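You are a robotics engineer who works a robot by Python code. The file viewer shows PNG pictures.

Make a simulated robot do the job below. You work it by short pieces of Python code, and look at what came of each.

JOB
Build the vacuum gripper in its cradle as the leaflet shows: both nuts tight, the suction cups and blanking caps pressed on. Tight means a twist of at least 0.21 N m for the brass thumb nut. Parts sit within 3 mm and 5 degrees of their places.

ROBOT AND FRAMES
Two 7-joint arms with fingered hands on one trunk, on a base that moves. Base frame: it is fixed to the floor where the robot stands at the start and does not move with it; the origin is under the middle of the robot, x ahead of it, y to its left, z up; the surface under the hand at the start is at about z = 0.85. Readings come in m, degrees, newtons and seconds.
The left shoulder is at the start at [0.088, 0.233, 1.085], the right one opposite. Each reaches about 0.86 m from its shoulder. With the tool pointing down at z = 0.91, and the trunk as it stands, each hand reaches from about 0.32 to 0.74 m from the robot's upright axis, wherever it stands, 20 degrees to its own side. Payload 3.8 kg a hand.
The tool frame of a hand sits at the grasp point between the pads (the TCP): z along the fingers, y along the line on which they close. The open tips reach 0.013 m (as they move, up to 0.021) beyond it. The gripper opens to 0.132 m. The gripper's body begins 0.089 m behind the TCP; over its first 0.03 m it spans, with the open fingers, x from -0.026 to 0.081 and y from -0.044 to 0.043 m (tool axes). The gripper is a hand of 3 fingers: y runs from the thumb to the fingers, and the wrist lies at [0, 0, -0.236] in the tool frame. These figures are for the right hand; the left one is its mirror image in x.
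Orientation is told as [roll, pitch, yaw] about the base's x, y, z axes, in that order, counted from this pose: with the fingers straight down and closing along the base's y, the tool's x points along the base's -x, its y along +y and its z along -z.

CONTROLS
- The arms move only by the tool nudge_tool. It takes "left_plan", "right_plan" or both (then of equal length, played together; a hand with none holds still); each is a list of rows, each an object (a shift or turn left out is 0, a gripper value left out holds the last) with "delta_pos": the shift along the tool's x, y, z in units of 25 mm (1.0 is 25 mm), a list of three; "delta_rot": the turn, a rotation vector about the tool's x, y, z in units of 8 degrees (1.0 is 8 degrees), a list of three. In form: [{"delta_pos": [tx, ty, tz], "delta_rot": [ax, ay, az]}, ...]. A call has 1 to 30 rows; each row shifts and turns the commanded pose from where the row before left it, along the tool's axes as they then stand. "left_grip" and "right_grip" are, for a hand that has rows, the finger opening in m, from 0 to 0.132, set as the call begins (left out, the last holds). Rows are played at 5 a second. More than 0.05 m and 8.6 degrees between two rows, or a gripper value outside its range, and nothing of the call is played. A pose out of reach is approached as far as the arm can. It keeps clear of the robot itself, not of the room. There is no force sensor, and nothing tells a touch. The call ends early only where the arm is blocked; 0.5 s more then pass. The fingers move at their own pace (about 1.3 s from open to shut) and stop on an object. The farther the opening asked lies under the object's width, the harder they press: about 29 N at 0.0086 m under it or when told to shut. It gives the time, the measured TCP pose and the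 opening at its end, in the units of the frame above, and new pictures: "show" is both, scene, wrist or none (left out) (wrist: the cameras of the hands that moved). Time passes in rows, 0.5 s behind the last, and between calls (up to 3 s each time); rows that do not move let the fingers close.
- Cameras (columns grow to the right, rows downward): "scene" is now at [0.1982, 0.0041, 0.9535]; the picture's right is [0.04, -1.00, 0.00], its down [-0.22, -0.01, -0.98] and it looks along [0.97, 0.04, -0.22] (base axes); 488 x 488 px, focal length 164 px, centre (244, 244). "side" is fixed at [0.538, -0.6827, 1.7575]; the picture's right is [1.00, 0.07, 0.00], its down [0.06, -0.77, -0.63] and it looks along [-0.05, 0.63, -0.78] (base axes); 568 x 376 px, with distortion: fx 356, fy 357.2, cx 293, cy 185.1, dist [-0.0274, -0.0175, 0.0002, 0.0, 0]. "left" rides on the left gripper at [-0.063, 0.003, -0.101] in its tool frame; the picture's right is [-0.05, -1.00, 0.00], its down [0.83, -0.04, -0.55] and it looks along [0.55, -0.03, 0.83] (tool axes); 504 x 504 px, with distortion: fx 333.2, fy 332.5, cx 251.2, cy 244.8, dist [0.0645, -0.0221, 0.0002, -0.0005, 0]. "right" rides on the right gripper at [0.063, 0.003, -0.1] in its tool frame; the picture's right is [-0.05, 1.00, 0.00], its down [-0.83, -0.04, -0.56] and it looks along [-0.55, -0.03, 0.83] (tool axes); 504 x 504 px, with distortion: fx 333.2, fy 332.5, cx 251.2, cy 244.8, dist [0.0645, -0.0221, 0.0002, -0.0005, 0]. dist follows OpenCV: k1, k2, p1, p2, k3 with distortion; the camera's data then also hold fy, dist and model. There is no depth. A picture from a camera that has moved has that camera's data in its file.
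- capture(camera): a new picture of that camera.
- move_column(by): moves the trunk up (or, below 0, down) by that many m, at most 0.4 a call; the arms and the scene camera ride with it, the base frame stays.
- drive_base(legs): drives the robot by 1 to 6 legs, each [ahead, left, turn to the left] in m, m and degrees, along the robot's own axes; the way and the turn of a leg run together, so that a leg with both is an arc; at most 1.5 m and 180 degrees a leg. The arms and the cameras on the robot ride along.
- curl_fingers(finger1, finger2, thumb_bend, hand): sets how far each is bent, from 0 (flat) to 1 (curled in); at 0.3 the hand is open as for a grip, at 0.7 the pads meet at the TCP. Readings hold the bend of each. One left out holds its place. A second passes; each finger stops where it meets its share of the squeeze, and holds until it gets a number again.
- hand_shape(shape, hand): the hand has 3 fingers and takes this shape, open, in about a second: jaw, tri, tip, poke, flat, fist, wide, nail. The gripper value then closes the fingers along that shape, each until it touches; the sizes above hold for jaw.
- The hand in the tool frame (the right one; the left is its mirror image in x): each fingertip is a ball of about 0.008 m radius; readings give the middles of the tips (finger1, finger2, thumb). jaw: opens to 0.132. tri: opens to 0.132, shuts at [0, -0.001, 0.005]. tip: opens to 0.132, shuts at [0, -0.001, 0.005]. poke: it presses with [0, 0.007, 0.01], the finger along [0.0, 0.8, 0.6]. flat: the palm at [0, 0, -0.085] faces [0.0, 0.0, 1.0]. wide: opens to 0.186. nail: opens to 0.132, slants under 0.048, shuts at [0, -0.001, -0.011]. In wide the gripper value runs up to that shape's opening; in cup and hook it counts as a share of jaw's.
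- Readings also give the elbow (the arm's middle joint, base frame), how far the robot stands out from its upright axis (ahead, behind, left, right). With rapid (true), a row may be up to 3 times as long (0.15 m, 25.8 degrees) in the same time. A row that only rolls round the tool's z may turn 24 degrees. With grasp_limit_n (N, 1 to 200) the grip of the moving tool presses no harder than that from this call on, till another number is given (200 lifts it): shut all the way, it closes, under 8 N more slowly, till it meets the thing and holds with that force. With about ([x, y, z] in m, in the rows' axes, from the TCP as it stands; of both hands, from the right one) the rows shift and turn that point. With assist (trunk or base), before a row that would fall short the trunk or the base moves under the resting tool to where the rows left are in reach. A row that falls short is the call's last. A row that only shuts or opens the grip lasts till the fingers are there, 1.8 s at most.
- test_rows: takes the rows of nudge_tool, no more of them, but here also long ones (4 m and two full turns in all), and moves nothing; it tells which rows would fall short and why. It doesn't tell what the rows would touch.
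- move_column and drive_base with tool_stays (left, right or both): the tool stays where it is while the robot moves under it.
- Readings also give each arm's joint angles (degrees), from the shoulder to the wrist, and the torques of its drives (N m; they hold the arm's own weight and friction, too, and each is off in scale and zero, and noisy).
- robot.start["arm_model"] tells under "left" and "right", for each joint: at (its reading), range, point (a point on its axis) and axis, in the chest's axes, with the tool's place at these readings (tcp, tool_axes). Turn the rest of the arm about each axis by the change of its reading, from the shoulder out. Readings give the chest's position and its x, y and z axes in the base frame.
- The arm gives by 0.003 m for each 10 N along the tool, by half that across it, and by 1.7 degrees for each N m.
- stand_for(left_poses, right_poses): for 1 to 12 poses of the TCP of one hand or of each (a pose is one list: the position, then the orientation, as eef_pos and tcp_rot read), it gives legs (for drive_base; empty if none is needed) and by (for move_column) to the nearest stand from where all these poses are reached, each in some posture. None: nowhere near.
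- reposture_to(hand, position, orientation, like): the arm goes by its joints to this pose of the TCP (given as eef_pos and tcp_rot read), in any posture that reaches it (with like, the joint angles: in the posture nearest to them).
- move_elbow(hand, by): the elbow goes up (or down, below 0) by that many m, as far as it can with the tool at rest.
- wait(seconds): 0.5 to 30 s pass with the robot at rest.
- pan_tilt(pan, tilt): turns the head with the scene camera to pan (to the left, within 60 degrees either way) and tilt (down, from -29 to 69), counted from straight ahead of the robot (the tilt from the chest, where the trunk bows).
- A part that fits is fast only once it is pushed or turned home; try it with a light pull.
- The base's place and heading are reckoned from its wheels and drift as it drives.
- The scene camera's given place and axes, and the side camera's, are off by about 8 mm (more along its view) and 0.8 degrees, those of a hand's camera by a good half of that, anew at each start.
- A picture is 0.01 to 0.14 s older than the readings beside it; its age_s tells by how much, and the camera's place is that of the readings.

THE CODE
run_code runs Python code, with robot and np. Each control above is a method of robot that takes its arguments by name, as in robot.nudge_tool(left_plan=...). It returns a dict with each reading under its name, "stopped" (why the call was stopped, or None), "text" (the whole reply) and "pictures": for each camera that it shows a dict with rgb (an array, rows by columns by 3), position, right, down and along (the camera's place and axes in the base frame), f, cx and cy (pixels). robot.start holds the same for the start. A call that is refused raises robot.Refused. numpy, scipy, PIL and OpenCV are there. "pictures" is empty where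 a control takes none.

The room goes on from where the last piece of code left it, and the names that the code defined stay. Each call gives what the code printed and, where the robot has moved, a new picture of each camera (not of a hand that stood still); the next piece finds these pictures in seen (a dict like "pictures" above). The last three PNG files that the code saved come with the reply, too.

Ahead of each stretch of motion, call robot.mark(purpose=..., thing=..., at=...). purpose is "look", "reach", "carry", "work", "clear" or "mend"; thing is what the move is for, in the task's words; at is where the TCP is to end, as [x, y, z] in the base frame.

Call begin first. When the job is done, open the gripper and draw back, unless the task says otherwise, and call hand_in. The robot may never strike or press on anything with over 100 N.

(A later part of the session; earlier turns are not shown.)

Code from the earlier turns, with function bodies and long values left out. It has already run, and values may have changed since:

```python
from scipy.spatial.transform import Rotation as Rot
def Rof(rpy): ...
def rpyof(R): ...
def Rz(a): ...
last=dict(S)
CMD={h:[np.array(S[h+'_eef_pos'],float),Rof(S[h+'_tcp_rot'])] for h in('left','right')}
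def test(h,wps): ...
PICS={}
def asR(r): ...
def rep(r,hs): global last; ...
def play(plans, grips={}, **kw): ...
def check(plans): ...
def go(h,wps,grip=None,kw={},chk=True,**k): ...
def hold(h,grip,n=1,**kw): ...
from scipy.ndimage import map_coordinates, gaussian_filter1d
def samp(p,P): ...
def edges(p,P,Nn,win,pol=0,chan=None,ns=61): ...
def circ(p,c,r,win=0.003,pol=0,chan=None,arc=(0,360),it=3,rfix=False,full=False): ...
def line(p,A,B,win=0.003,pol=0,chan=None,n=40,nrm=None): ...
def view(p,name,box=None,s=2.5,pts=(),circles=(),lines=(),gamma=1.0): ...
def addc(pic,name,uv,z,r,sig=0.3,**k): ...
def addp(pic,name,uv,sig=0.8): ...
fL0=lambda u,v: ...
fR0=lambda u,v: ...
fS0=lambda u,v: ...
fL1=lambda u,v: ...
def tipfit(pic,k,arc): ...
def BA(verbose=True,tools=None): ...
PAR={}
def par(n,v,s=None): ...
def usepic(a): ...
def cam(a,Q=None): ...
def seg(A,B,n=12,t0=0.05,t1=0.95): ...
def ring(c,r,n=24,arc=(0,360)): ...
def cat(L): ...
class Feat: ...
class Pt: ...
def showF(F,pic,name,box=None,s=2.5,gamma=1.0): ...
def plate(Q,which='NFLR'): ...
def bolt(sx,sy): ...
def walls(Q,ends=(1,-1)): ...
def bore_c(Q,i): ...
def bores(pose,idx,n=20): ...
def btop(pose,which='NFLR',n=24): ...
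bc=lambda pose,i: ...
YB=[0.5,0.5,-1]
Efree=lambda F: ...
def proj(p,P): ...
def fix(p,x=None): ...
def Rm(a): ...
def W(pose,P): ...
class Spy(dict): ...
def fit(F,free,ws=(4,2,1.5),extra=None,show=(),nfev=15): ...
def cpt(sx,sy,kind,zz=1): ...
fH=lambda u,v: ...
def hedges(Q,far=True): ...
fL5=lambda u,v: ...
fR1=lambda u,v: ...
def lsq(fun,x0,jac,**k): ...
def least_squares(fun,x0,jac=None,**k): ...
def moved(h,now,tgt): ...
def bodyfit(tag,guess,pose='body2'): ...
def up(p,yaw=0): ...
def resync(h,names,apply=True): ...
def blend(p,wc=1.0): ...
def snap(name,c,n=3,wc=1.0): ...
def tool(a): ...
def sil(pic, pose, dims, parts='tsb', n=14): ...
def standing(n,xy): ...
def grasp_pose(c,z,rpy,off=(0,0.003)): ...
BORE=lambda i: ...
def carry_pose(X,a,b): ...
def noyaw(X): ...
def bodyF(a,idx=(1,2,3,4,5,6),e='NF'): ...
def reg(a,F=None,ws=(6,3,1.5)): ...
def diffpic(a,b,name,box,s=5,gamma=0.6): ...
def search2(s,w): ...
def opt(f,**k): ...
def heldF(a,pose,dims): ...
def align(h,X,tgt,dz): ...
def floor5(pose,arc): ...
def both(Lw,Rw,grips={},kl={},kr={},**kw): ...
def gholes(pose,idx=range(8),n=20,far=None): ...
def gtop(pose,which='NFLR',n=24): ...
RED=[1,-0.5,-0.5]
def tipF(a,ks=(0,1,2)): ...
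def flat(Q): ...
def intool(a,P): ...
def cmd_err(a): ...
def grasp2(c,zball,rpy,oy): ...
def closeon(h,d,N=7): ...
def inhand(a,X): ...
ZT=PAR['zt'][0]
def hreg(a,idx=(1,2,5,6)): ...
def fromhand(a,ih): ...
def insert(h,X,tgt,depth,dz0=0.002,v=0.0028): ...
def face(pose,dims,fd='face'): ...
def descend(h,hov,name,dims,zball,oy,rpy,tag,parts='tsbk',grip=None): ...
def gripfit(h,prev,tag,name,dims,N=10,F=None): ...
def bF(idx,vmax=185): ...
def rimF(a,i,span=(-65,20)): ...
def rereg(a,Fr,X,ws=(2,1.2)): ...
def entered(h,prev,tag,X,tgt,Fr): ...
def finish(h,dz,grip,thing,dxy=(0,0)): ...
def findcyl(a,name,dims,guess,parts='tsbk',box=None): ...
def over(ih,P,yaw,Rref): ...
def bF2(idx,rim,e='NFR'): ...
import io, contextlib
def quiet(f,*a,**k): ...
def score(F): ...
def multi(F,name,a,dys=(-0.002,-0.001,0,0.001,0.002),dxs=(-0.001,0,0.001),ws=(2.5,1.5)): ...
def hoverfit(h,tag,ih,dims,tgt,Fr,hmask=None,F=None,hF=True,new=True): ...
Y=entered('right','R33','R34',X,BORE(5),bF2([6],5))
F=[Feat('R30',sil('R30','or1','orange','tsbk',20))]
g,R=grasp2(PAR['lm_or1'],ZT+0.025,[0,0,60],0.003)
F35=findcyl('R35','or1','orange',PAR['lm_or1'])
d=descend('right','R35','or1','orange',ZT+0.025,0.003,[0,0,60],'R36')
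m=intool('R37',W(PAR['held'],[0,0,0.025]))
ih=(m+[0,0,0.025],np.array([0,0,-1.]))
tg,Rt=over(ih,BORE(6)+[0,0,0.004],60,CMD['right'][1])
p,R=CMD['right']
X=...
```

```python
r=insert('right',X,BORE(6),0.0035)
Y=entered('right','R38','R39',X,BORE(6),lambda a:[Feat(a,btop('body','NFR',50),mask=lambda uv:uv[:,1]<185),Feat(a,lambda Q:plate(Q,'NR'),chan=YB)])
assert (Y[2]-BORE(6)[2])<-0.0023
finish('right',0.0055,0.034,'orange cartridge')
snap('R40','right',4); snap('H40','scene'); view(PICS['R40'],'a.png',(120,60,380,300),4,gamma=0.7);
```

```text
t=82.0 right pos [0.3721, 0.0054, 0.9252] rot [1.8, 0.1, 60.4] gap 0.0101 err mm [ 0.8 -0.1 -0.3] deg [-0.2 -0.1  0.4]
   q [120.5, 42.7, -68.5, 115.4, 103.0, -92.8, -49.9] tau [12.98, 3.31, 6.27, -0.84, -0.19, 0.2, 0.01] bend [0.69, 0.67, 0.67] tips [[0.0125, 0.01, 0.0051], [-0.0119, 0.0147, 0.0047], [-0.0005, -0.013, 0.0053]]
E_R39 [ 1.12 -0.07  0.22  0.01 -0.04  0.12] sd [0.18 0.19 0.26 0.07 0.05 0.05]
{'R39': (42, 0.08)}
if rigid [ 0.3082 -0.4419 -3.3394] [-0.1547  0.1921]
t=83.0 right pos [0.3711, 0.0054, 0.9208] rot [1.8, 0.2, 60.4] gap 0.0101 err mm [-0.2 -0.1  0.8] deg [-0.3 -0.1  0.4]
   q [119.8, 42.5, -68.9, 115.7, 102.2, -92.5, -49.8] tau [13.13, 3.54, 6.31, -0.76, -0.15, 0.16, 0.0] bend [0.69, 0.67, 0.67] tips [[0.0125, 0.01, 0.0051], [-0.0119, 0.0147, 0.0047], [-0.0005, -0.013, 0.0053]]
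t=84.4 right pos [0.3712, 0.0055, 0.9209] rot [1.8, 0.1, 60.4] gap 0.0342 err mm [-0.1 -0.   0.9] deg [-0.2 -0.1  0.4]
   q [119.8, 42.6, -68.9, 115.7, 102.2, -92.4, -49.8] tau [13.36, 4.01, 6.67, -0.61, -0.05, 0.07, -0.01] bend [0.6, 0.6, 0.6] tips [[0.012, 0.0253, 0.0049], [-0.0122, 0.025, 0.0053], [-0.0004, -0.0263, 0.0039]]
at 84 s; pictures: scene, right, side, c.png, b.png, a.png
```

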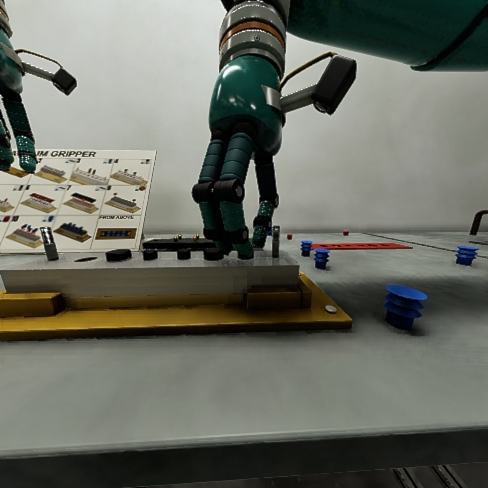

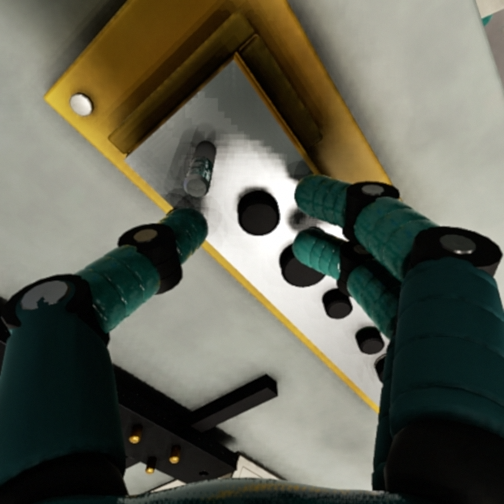

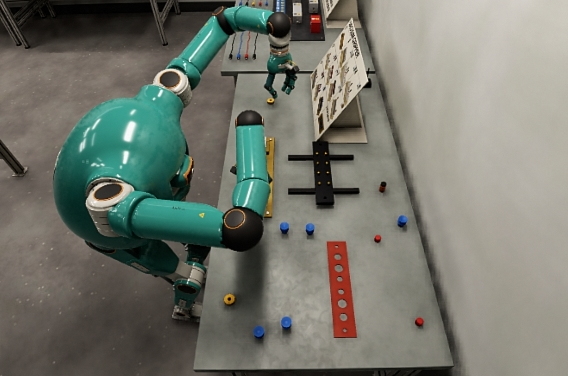

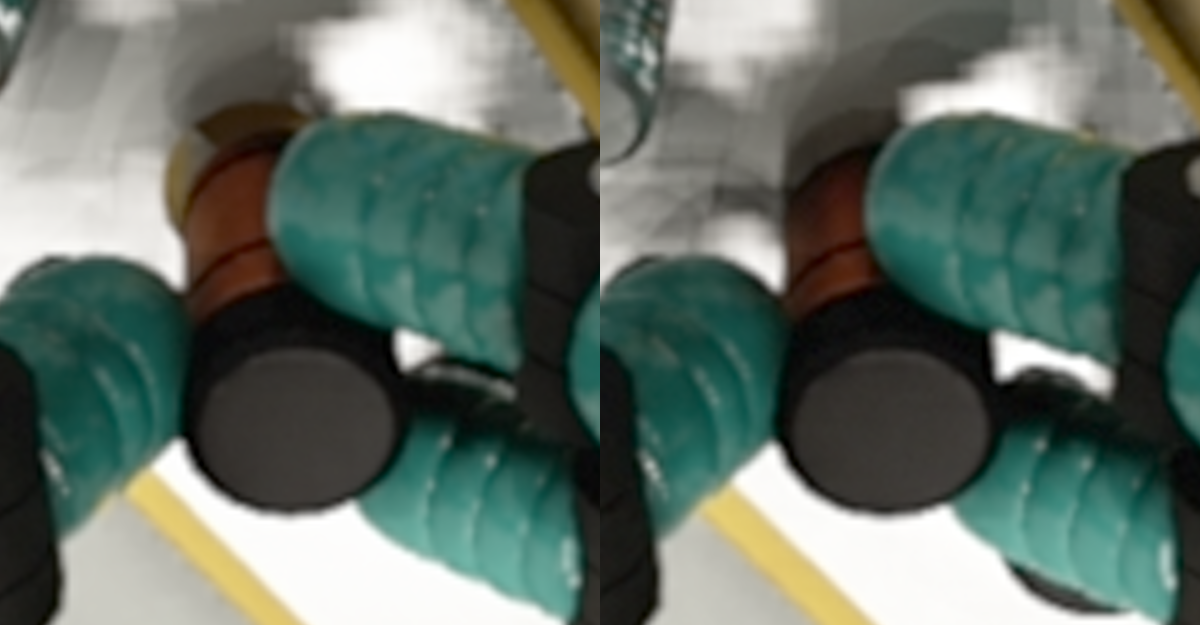

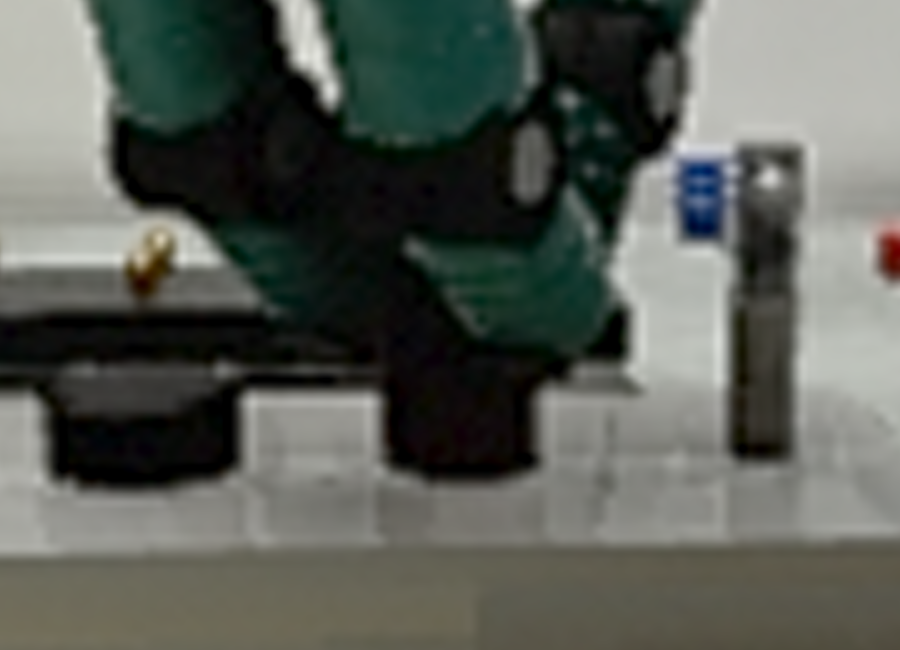

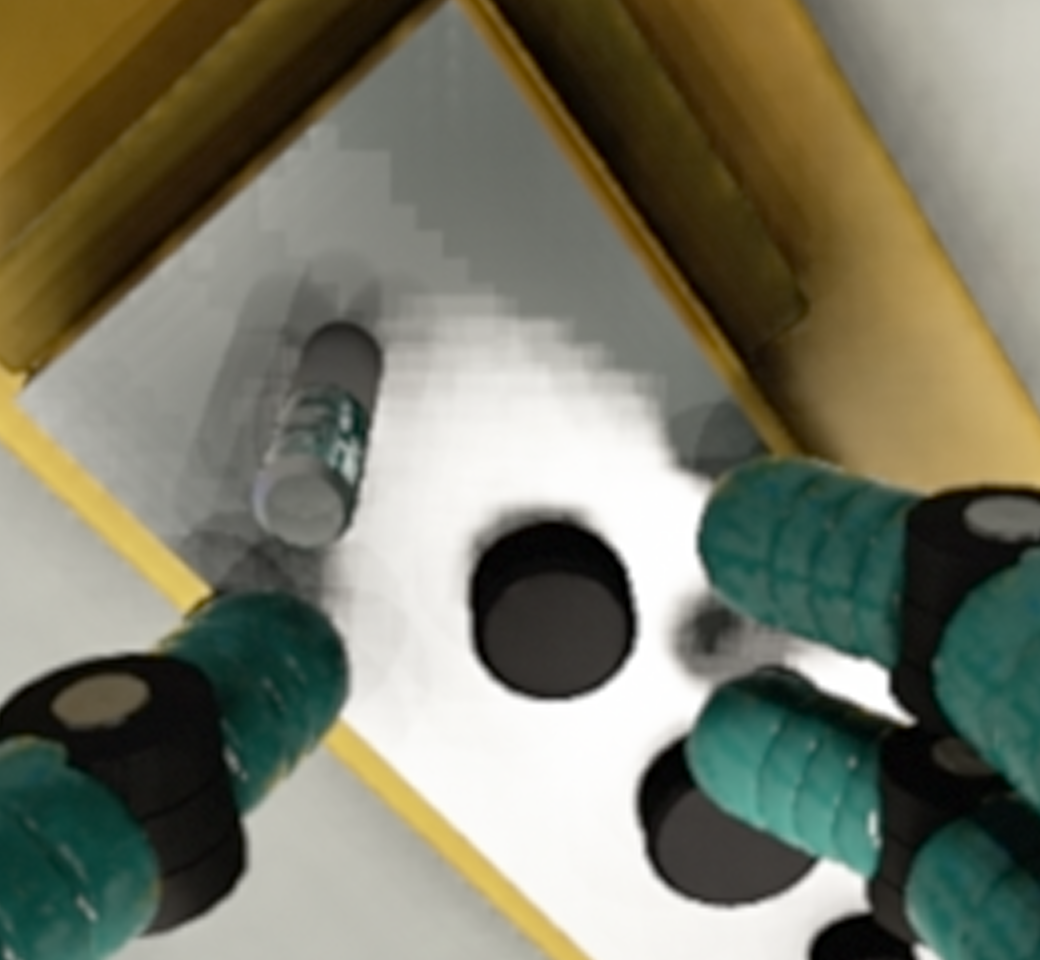

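```python
def tilted(yaw,tilt,dirn):
    # yaw about the vertical, then the fingers lean by tilt toward heading dirn
    d=np.radians(dirn); ax=np.array([np.sin(d),-np.cos(d),0]); return Rot.from_rotvec(ax*np.radians(tilt)).as_matrix()@Rof([0,0,yaw])
print(PAR['lm_or2'], tilted(166,23,-14)[:,2])
for tilt in(21,23,25):
    g,R=grasp2(PAR['lm_or2'],ZT+0.025,tilted(166,tilt,-14),0.003)
    w=[([0.50,0.2,1.02],[0,0,40]),(g+[-0.09,0.02,0.08],tilted(140,tilt,-14)),(g+[-0.015,0.004,0.035],R),(g,R),(g+[-0.003,0,0.02],R)]
    print(tilt,test('left',w)[:160])
for yaw in(125,70):
    R2=tilted(yaw,23,yaw-180); P=BORE(1)+[0,0,0.033]
    print(yaw,test('left',[([0.50,0.3,1.02],[0,0,40]),(P+[0.05,0.05,0.06],R2),(P,R2),(P-[0,0,0.012],R2)])[:300])
```

```text
[0.7757 0.0597 0.8863] [ 0.3791 -0.0945 -0.9205]
21 every row is in reach
left fingertips at the last pose, as now bent (base frame): [[0.757, 0.042, 0.895], [0.779, 0.037, 0.903], [0.779, 0.085, 0.9]]
23 every row is in reach
left fingertips at the last pose, as now bent (base frame): [[0.758, 0.042, 0.894], [0.779, 0.037, 0.904], [0.779, 0.085, 0.9]]
25 every row is in reach
left fingertips at the last pose, as now bent (base frame): [[0.758, 0.042, 0.894], [0.779, 0.037, 0.904], [0.779, 0.085, 0.9]]
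125 left hand would fall short: row 3, 4 (row 3: joint 4 at its end (1 is at the shoulder); short by 0.019 m and 0.0 degrees; another posture of the arm reaches the last pose; with assist the robot looks for a place from which the rows are in reach)
left fingertips at the last pose, as now bent (base fr
70 every row is in reach
left fingertips at the last pose, as now bent (base frame): [[0.336, 0.194, 0.912], [0.328, 0.174, 0.921], [0.376, 0.168, 0.918]]
at 84 s; pictures: scene, side
```

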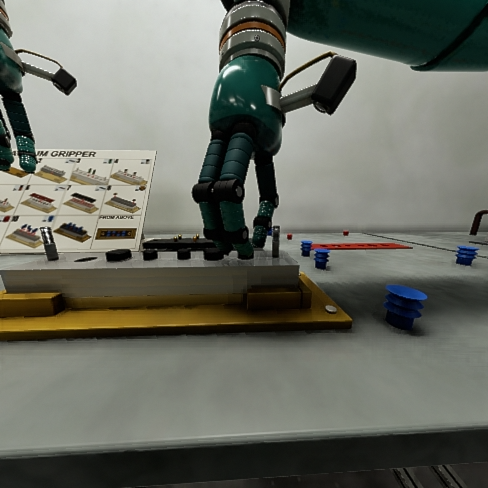

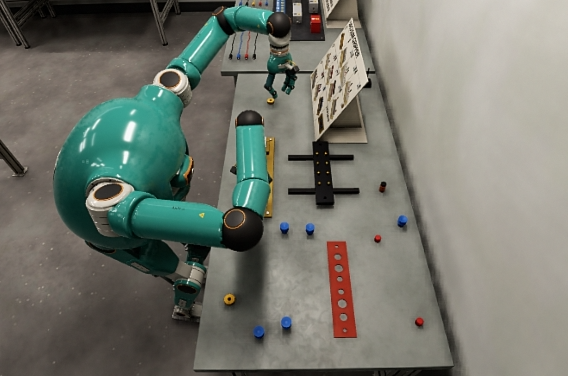

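```python
g,R=grasp2(PAR['lm_or2'],ZT+0.025,tilted(166,22,-14),0.003)
Lw=[([0.46,0.24,1.02],[0,0,30]),(g+[-0.12,0.03,0.10],tilted(135,16,-14)),(g+[-0.012,0.003,0.04],R)]
GC=PAR['gask'][:3].copy(); p=CMD['right'][0]
Rw=[(p+[0,0,0.06],None),(GC+[-0.04,0.04,0.11],[0,0,88]),(GC+[0,0,0.075],[0,0,94.9])]
robot.mark(purpose='reach',thing='orange cartridge',at=list(g))
r=both(Lw,Rw,grips={'left':0.038,'right':0.036},kl=dict(w=11,vend=0.012),kr=dict(blend=0.035,vend=0.015),rapid=True)
snap('L41','left',4); snap('R41','right',4); snap('H41','scene'); snap('S41','side')
F41=findcyl('L41','or2','orange',PAR['lm_or2']); view(PICS['H41'],'c.png',(60,200,420,280),3.6,gamma=0.7);
```

```text
t=89.5 left pos [0.7629, 0.0663, 0.9227] rot [-0.1, 21.9, 165.7] gap 0.0387 err mm [ 0.2  0.2 -0.9] deg [ 0.1  0.1 -0.3]
   q [119.9, 28.1, -73.5, 33.6, -95.5, 74.3, 108.0] tau [16.62, 5.5, 4.33, 0.37, -0.14, -0.63, 0.03] bend [0.59, 0.59, 0.58] tips [[-0.0118, 0.0273, 0.0052], [0.0122, 0.0267, 0.0047], [0.0001, -0.0289, 0.0045]]
t=89.5 right pos [0.6389, -0.2781, 0.9315] rot [-0.2, 0.1, 94.9] gap 0.036 err mm [0.6 1.  0.9] deg [-0.1 -0.2  0. ]
   q [110.7, 59.9, -66.0, 63.6, 91.1, -99.5, -155.8] tau [15.54, 5.31, 6.03, 0.06, -0.11, 0.07, -0.01] bend [0.59, 0.59, 0.59] tips [[0.012, 0.0259, 0.0056], [-0.012, 0.0257, 0.0049], [0.0001, -0.0265, 0.004]]
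or2 [774.61  62.69 853.53  -0.    -0.     0.  ] sd [0.19 0.06 0.21 0.   0.   0.  ]
{'L41': (84, 0.23)}
at 90 s; pictures: scene, right, left, side, b.png, c.png
```

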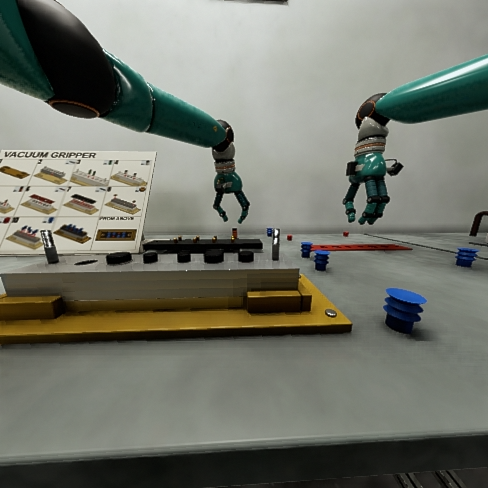

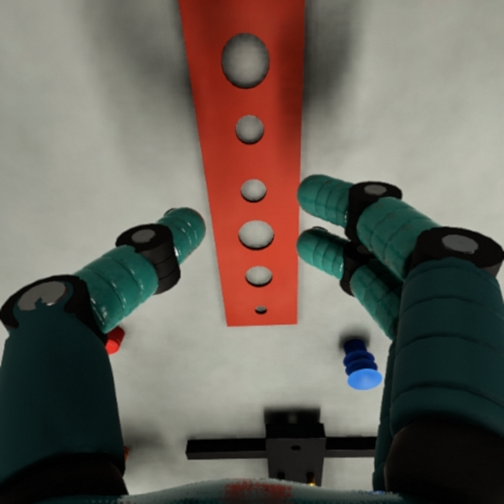

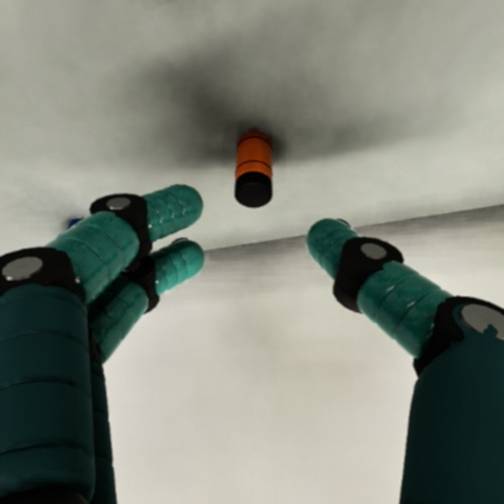

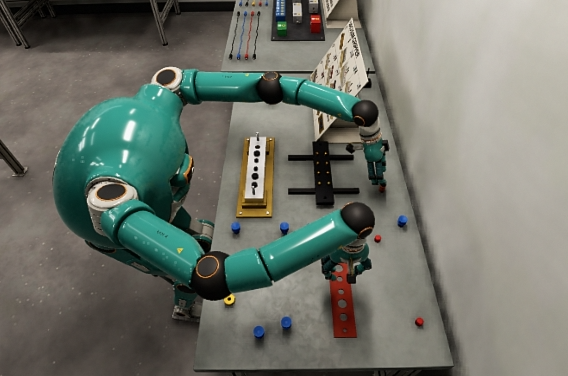

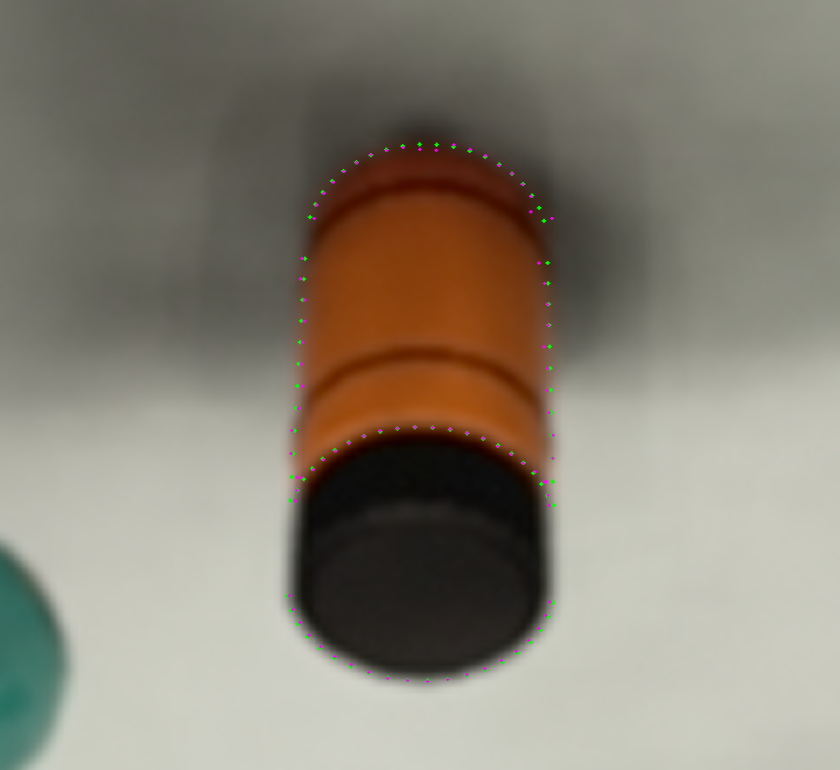

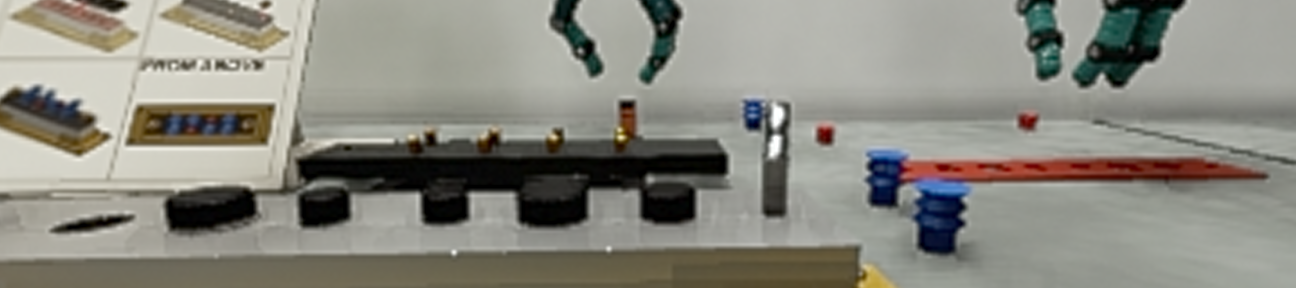

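```python
Rt=tilted(166,22,-14)
d=descend('left','L41','or2','orange',ZT+0.025,0.0025,Rt,'L42')
assert abs(d[0])<0.0013 and abs(d[1]-0.0025)<0.0013
ih=gripfit('left','L42','L43','or2','orange',N=9)
```

```text
t=90.9 left pos [0.7741, 0.0653, 0.8847] rot [-0.2, 21.9, 165.6] gap 0.0387 err mm [ 0.9 -0.4  0.8] deg [ 0.2  0.1 -0.3]
   q [117.6, 23.5, -73.6, 25.1, -95.5, 70.5, 103.4] tau [15.78, 5.35, 3.05, 0.69, -0.15, -0.59, 0.07] bend [0.59, 0.59, 0.58] tips [[-0.0118, 0.0273, 0.0052], [0.0122, 0.0267, 0.0047], [0.0001, -0.0289, 0.0045]]
E_L42 [ 0.27  0.38 -1.29  0.12  0.02 -0.  ] sd [0.18 0.18 0.25 0.08 0.08 0.08]
{'L42': (83, 0.47)}
grip point in tool [-0.1938  3.163   6.5717]
t=92.4 left pos [0.7739, 0.0654, 0.8844] rot [-0.2, 21.9, 165.6] gap 0.0109 err mm [ 0.7 -0.3  0.5] deg [ 0.2  0.1 -0.3]
   q [117.5, 23.5, -73.6, 25.2, -95.6, 70.4, 103.5] tau [15.41, 5.21, 3.26, 0.69, -0.13, -0.49, 0.0] bend [0.68, 0.66, 0.66] tips [[-0.0118, 0.0111, 0.0057], [0.0121, 0.0152, 0.0051], [0.0, -0.0154, 0.0037]]
held [775.62  63.07 854.65  -3.41  -2.47   0.  ] sd [0.42 0.13 0.24 0.3  0.43 0.  ]
{'L43': (58, 0.28)}
in hand (array([-0.0085,  0.0026,  0.0297]), array([ 0.3191, -0.0501, -0.9464]))
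at 92 s; pictures: scene, left, side, a.png
```

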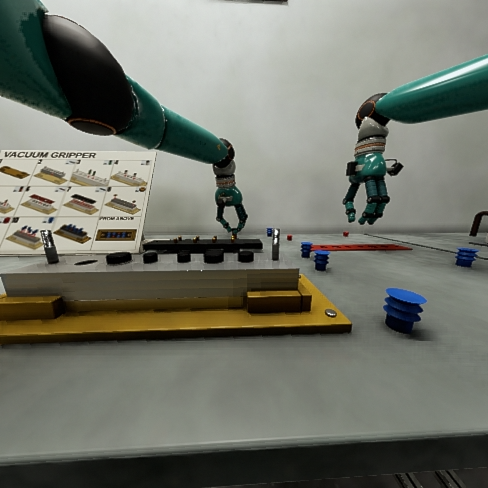

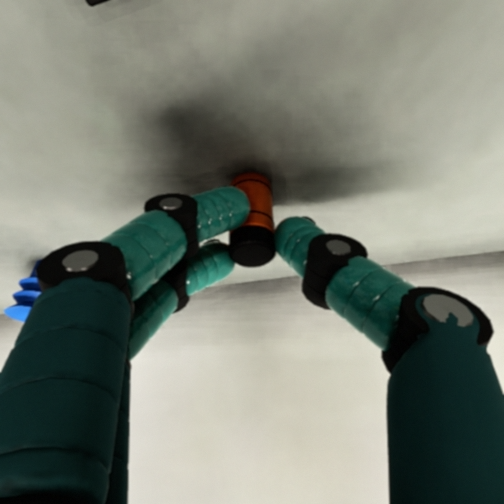

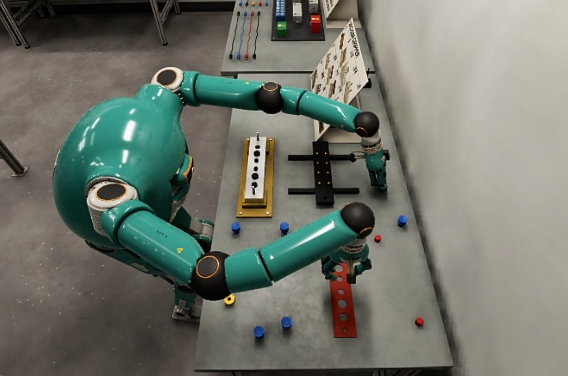

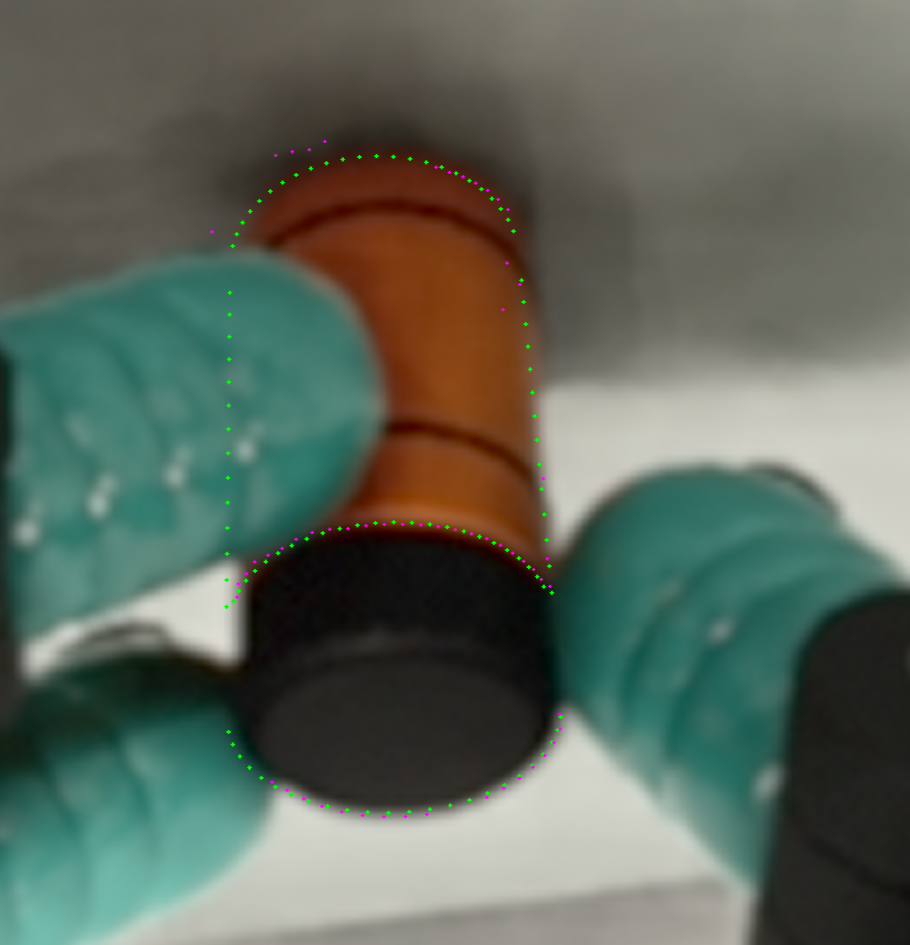

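```python
Fo=[Feat('L41',sil('L41','or2','orange','tsbk',20)),Feat('L42',sil('L42','or2','orange','tsbk',20))]
fit(Fo,['or2','orange','E_L41','E_L42'],ws=(2,1.5),show=True)
PAR['E_L43']=PAR['E_L42'].copy(); par('held',PAR['or2'],[.003,.003,.0004,.04,.04,1e-5]); Fh=heldF('L43','held','orange'); multi(Fh,'held','L43',dys=(-.001,0,.001),dxs=(0,)); ih=inhand('L43',PAR['held']); print(ih)
p,R=CMD['left']
tg,Rt=over(ih,BORE(1)+[0,0,0.005],70,R); print(tg,rpyof(Rt))
robot.mark(purpose='carry',thing='orange cartridge',at=list(tg-[0,0,0.012]))
r=go('left',[(p+[-0.003,0.001,0.02],None),(p+[-0.05,0.012,0.085],None),(tg+[0,0,0.05],Rt),(tg,Rt)],v=0.04,vend=0.008,blend=[0.015,0.04,0.02])
snap('L44','left',8); snap('H44','scene',4)
view(PICS['L44'],'a.png',s=2.2,gamma=0.8); view(PICS['H44'],'b.png',(20,190,180,290),8,gamma=0.7);
```

```text
or2 [774.57  62.6  854.04  -0.    -0.     0.  ] sd [0.56 0.4  0.29 0.   0.   0.  ]
orange [ 8.62 34.21  8.45 27.4 ] sd [0.05 0.15 0.08 0.15]
E_L41 [-0.09  0.03  0.24 -0.06  0.    0.02] sd [0.38 0.39 0.42 0.08 0.08 0.08]
E_L42 [ 0.16  0.42 -0.52  0.04  0.01  0.01] sd [0.38 0.34 0.39 0.08 0.08 0.08]
{'L41': (84, 0.24), 'L42': (81, 0.21)}
scores [221, 160, 134]
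held [772.35  64.09 855.84  -1.78   1.47   0.  ] sd [0.24 0.1  0.2  0.23 0.28 0.  ]
{'L43': (74, 0.31)}
(array([-0.0119,  0.0023,  0.0268]), array([ 0.3893, -0.0396, -0.9203]))
[0.3549 0.1771 0.9348] [-2.4647 22.9076 69.0585]
t=96.9 left pos [0.3546, 0.1771, 0.9348] rot [-2.4, 23.1, 69.2] gap 0.0076 err mm [-0.3 -0.  -0. ] deg [-0.2  0.1  0.1]
   q [96.7, 93.9, -55.6, 132.8, -59.9, 73.2, 41.9] tau [6.87, 4.68, 6.95, -0.9, 0.24, -0.33, 0.04] bend [0.69, 0.67, 0.67] tips [[-0.0117, 0.0088, 0.0045], [0.0115, 0.0133, 0.0047], [0.0008, -0.0132, 0.004]]
at 97 s; pictures: scene, left, side, a.png, b.png
```

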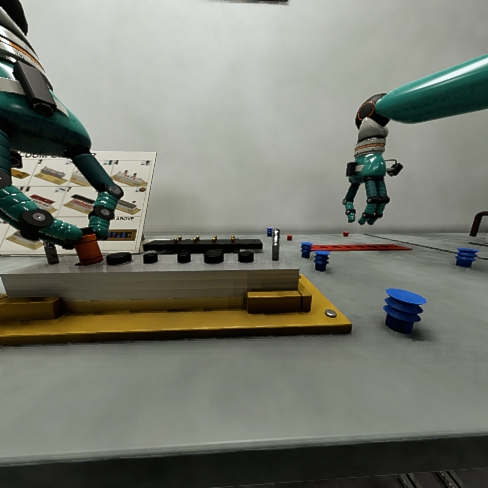

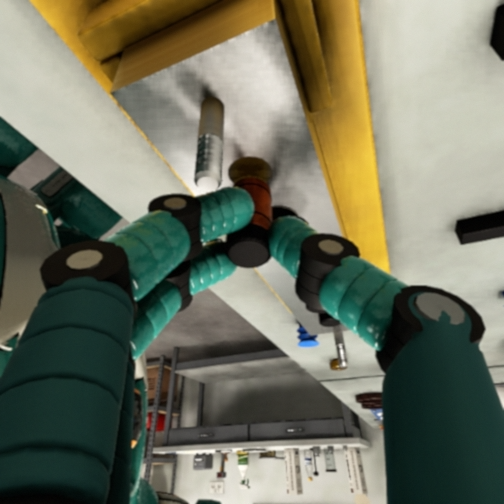

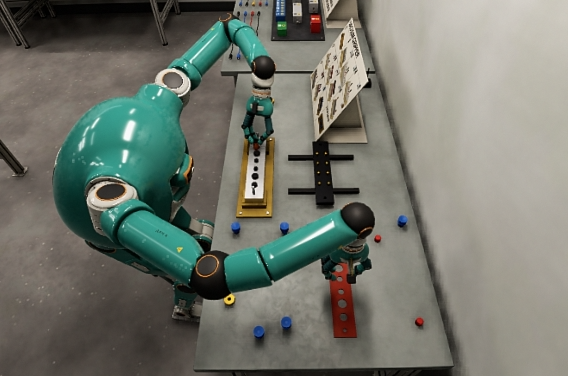

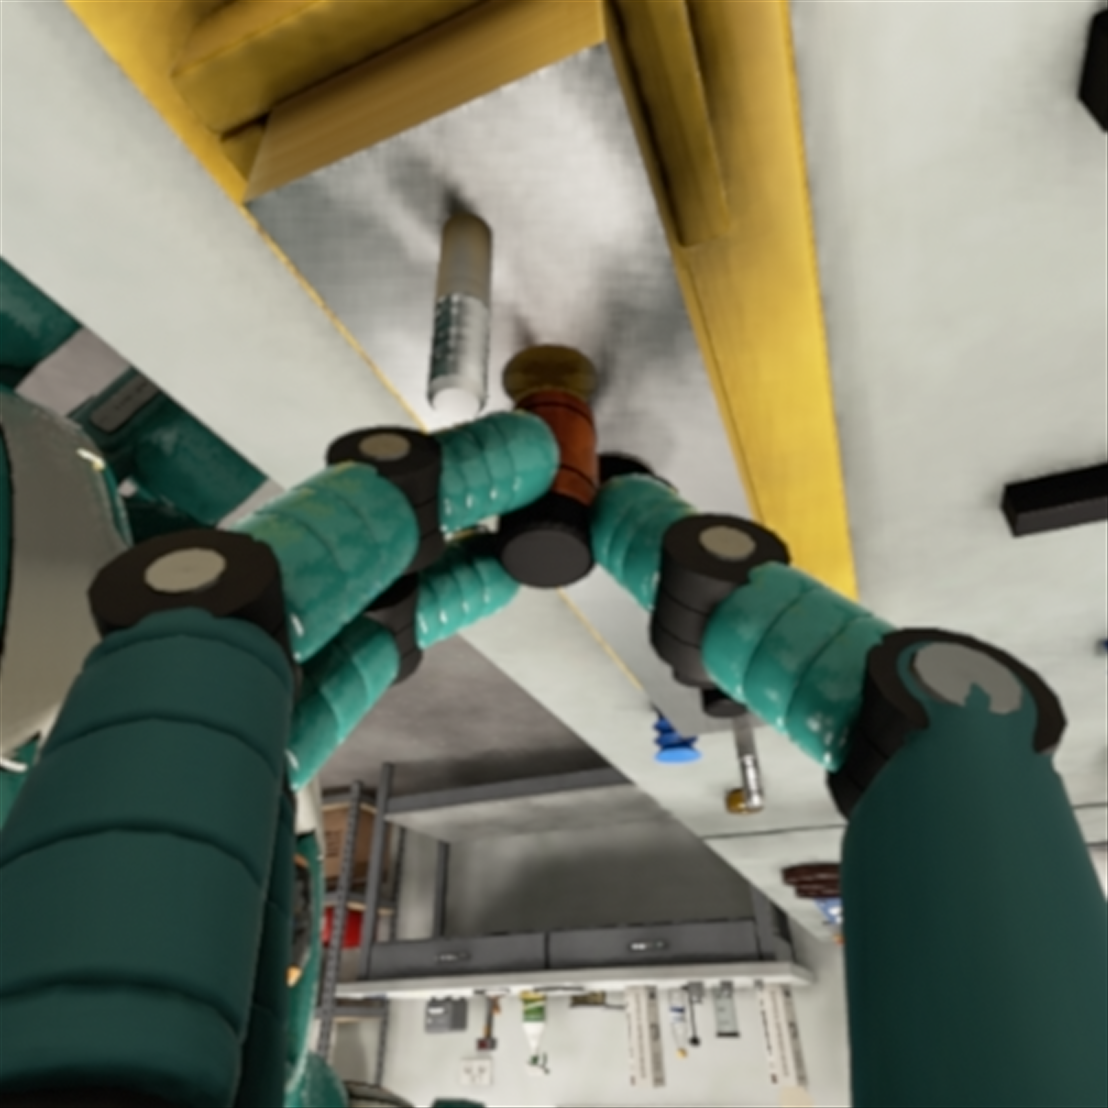

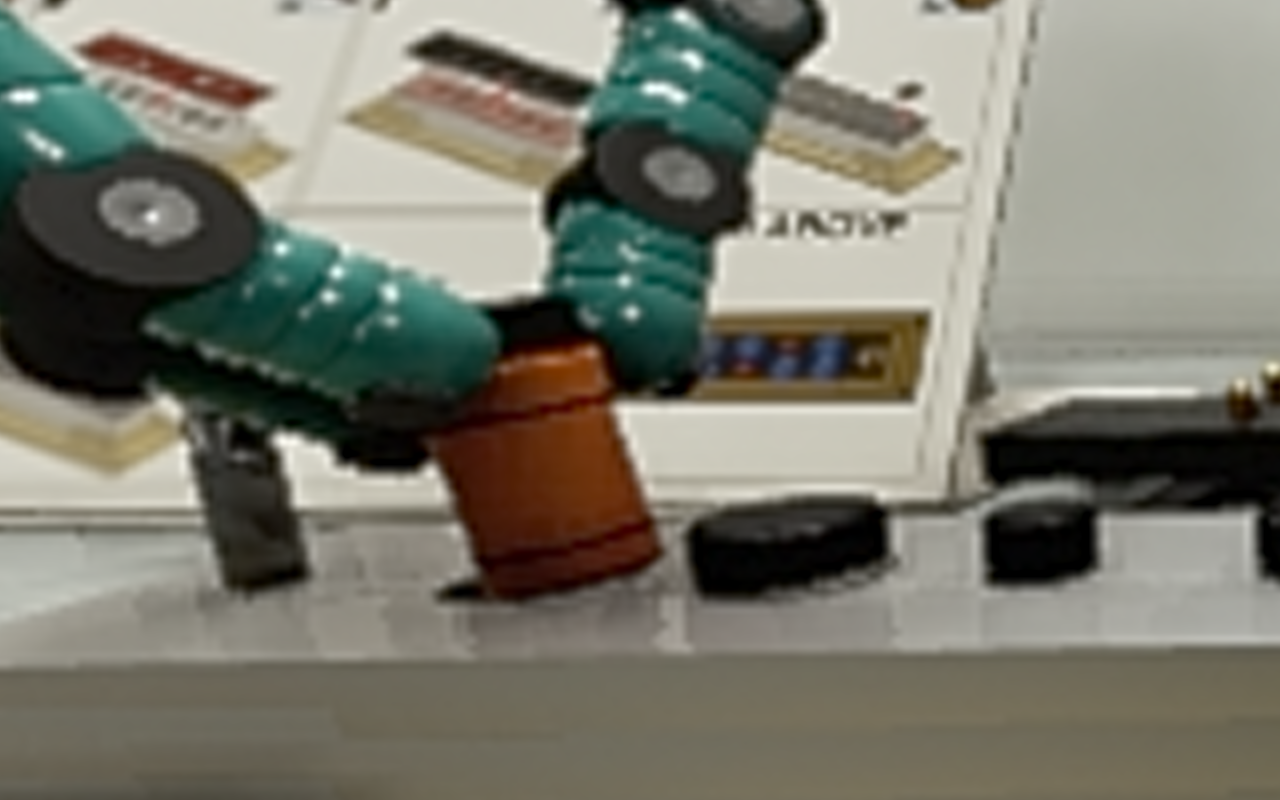

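```python
Fr=[Feat('L44',btop('body','NFL',50),mask=lambda uv:uv[:,1]<190),Feat('L44',lambda Q:plate(Q,'NF'),chan=YB,mask=lambda uv:uv[:,1]<190),rimF('L44',1)]
reg('L44',Fr); FHh=reg('H44',[Feat('H44',lambda Q:hedges(Q,False)),Feat('H44',btop('body','N'))],ws=(2.5,1.5))
def multi2(tag,dims,tilts,mid,L=0.025,extraF=lambda:[],dys=(-0.001,0,0.001,0.002),F=None):
    out=[]
    for t in tilts:
        for dy in dys:
            ax=np.array([np.sin(np.radians(t)),0,-np.cos(np.radians(t))]); X0=fromhand(tag,(mid+[0,dy,0]-L*ax,ax))
            par('held2',X0,[.003,.003,.002,.1,.1,1e-5]); Fh=(F or heldF)(tag,'held2',dims)+extraF(); quiet(fit,Fh,['held2'],ws=(3,2,1.5)); out.append((score(Fh),PAR['held2'].copy()))
    out.sort(key=lambda z:-z[0]); print([round(s) for s,x in out]); par('held2',out[0][1],[.003,.003,.002,.1,.1,1e-5]); Fh=(F or heldF)(tag,'held2',dims)+extraF(); fit(Fh,['held2'],ws=(1.5,1.2),show=True); return Fh
mid=ih[0]+0.025*ih[1]; print(mid)
eF=lambda:[Feat('H44',sil('H44','held2','orange','sb',30),sig=0.6,mask=lambda uv:uv[:,1]>243,chan=RED)]
Fh=multi2('L44','orange',(0,5,10,15,20),mid*[0.3,1,1],extraF=eF)
X=PAR['held2'].copy(); print((X[:3]-BORE(1))*1000,inhand('L44',X))
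showF(Fh+Fr,'L44','a.png',(185,130,335,290),7,gamma=0.6); showF(Fh+FHh,'H44','b.png',(40,215,130,280),12,gamma=0.7);
```

```text
E_L44 [-0.88  0.61  1.12 -0.06 -0.05 -0.02] sd [0.15 0.18 0.13 0.07 0.06 0.06]
{'L44': (72, 0.19)}
E_H44 [-0.02  0.    0.01  0.01 -0.05 -0.04] sd [0.27 0.22 0.21 0.08 0.06 0.04]
{'H44': (104, 0.24)}
[-0.0022  0.0014  0.0038]
[331, 327, 326, 326, 326, 325, 325, 324, 315, 315, 311, 301, 300, 300, 284, 281, 278, 278, 276, 275]
held2 [351.82 168.54 906.82 -16.06   0.92   0.  ] sd [0.09 0.14 0.1  0.29 0.25 0.  ]
{'L44': (37, 0.28), 'H44': (41, 0.3)}
[-2.0976 -9.4785  6.3824] (array([-0.0037,  0.0009,  0.0289]), array([ 0.1339,  0.0428, -0.9901]))
at 97 s; pictures: a.png, b.png
```

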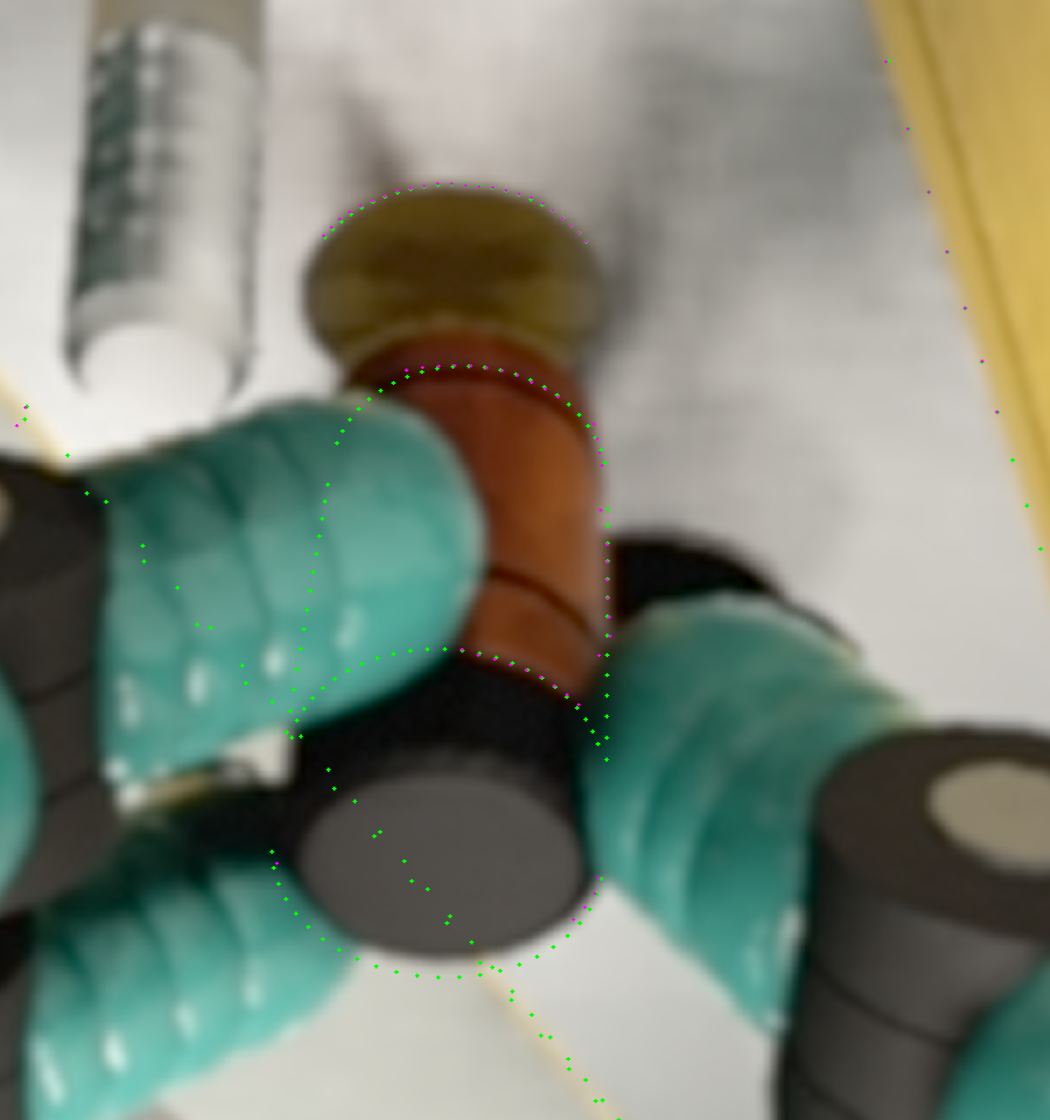

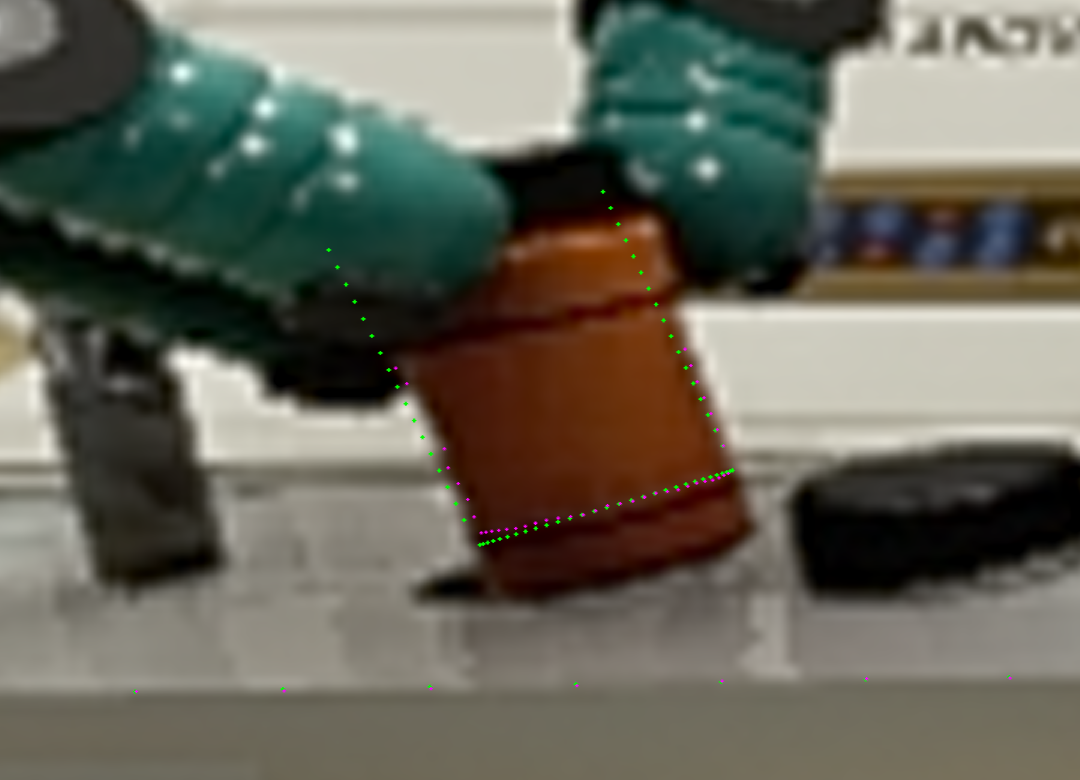

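```python
par('faceO',[0.0072,0.0008],[0.0005,0.0002])
Ff=[opt(Feat('R35',face('or1_','orange','faceO'),sig=0.3),teal=2,thr=2)]; par('or1_',PAR['or1'],[.001,.001,.0005,1e-5,1e-5,1e-5]); fit(Ff,['faceO','or1_'],ws=(2,1.5),show=True)
par('held2',X,[.005,.005,.005,.15,.15,1e-5])
Fi=[Pt('L44',lambda Q:W(Q['held2'],[0,0,0.035]),(185+442/7,130+865/7)),Pt('H44',lambda Q:W(Q['held2'],[0,0,0]),(40+626/12,215+558/12)),Pt('H44',lambda Q:W(Q['held2'],[0,0,0.0215]),(40+545/12,215+318/12),1.0)]
C=cam('L44')['position']; u=C-X[:3]; u[2]=0; u/=np.linalg.norm(u)
Fi.append(Pt('L44',lambda Q:W(Q['held2'],u*0.0086),(185+460/7,130+330/7)))
fit(Fi,['held2'],ws=(1,),show=True)
def HF(tag,H): return heldF(tag,'held2','orange')+[opt(Feat(tag,face('held2','orange','faceO'),sig=0.3),teal=2,thr=2),Feat(H,sil(H,'held2','orange','sb',30),sig=0.6,mask=lambda uv:uv[:,1]>243,chan=RED)]
Fh=HF('L44','H44'); fit(Fh,['held2'],ws=(2,1.5,1.2),show=True)
X=PAR['held2'].copy(); print((X[:3]-BORE(1))*1000,inhand('L44',X))
showF(Fh+Fr,'L44','a.png',(185,130,335,290),7,gamma=0.6); showF(Fh+FHh,'H44','b.png',(40,215,130,280),12,gamma=0.7);
```

```text
faceO [7.11 0.8 ] sd [0.04 0.2 ]
or1_ [ 384.29 -270.65  854.12    0.      0.     -0.  ] sd [0.14 0.21 0.49 0.   0.   0.  ]
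{'R35': (28, 0.14)}
held2 [351.34 167.71 902.13  -8.62  -0.42   0.  ] sd [0.24 0.39 0.38 0.86 0.51 0.  ]
{'L44': (4, 0.07), 'H44': (4, 0.19)}
held2 [351.52 168.   902.73  -9.43  -0.31   0.  ] sd [0.08 0.12 0.09 0.17 0.15 0.  ]
{'L44': (73, 0.37), 'H44': (42, 0.19)}
[ -2.393  -10.0224   2.2906] (array([-0.0047,  0.0012,  0.0329]), array([ 0.2477,  0.0229, -0.9686]))
at 97 s; pictures: a.png, b.png
```

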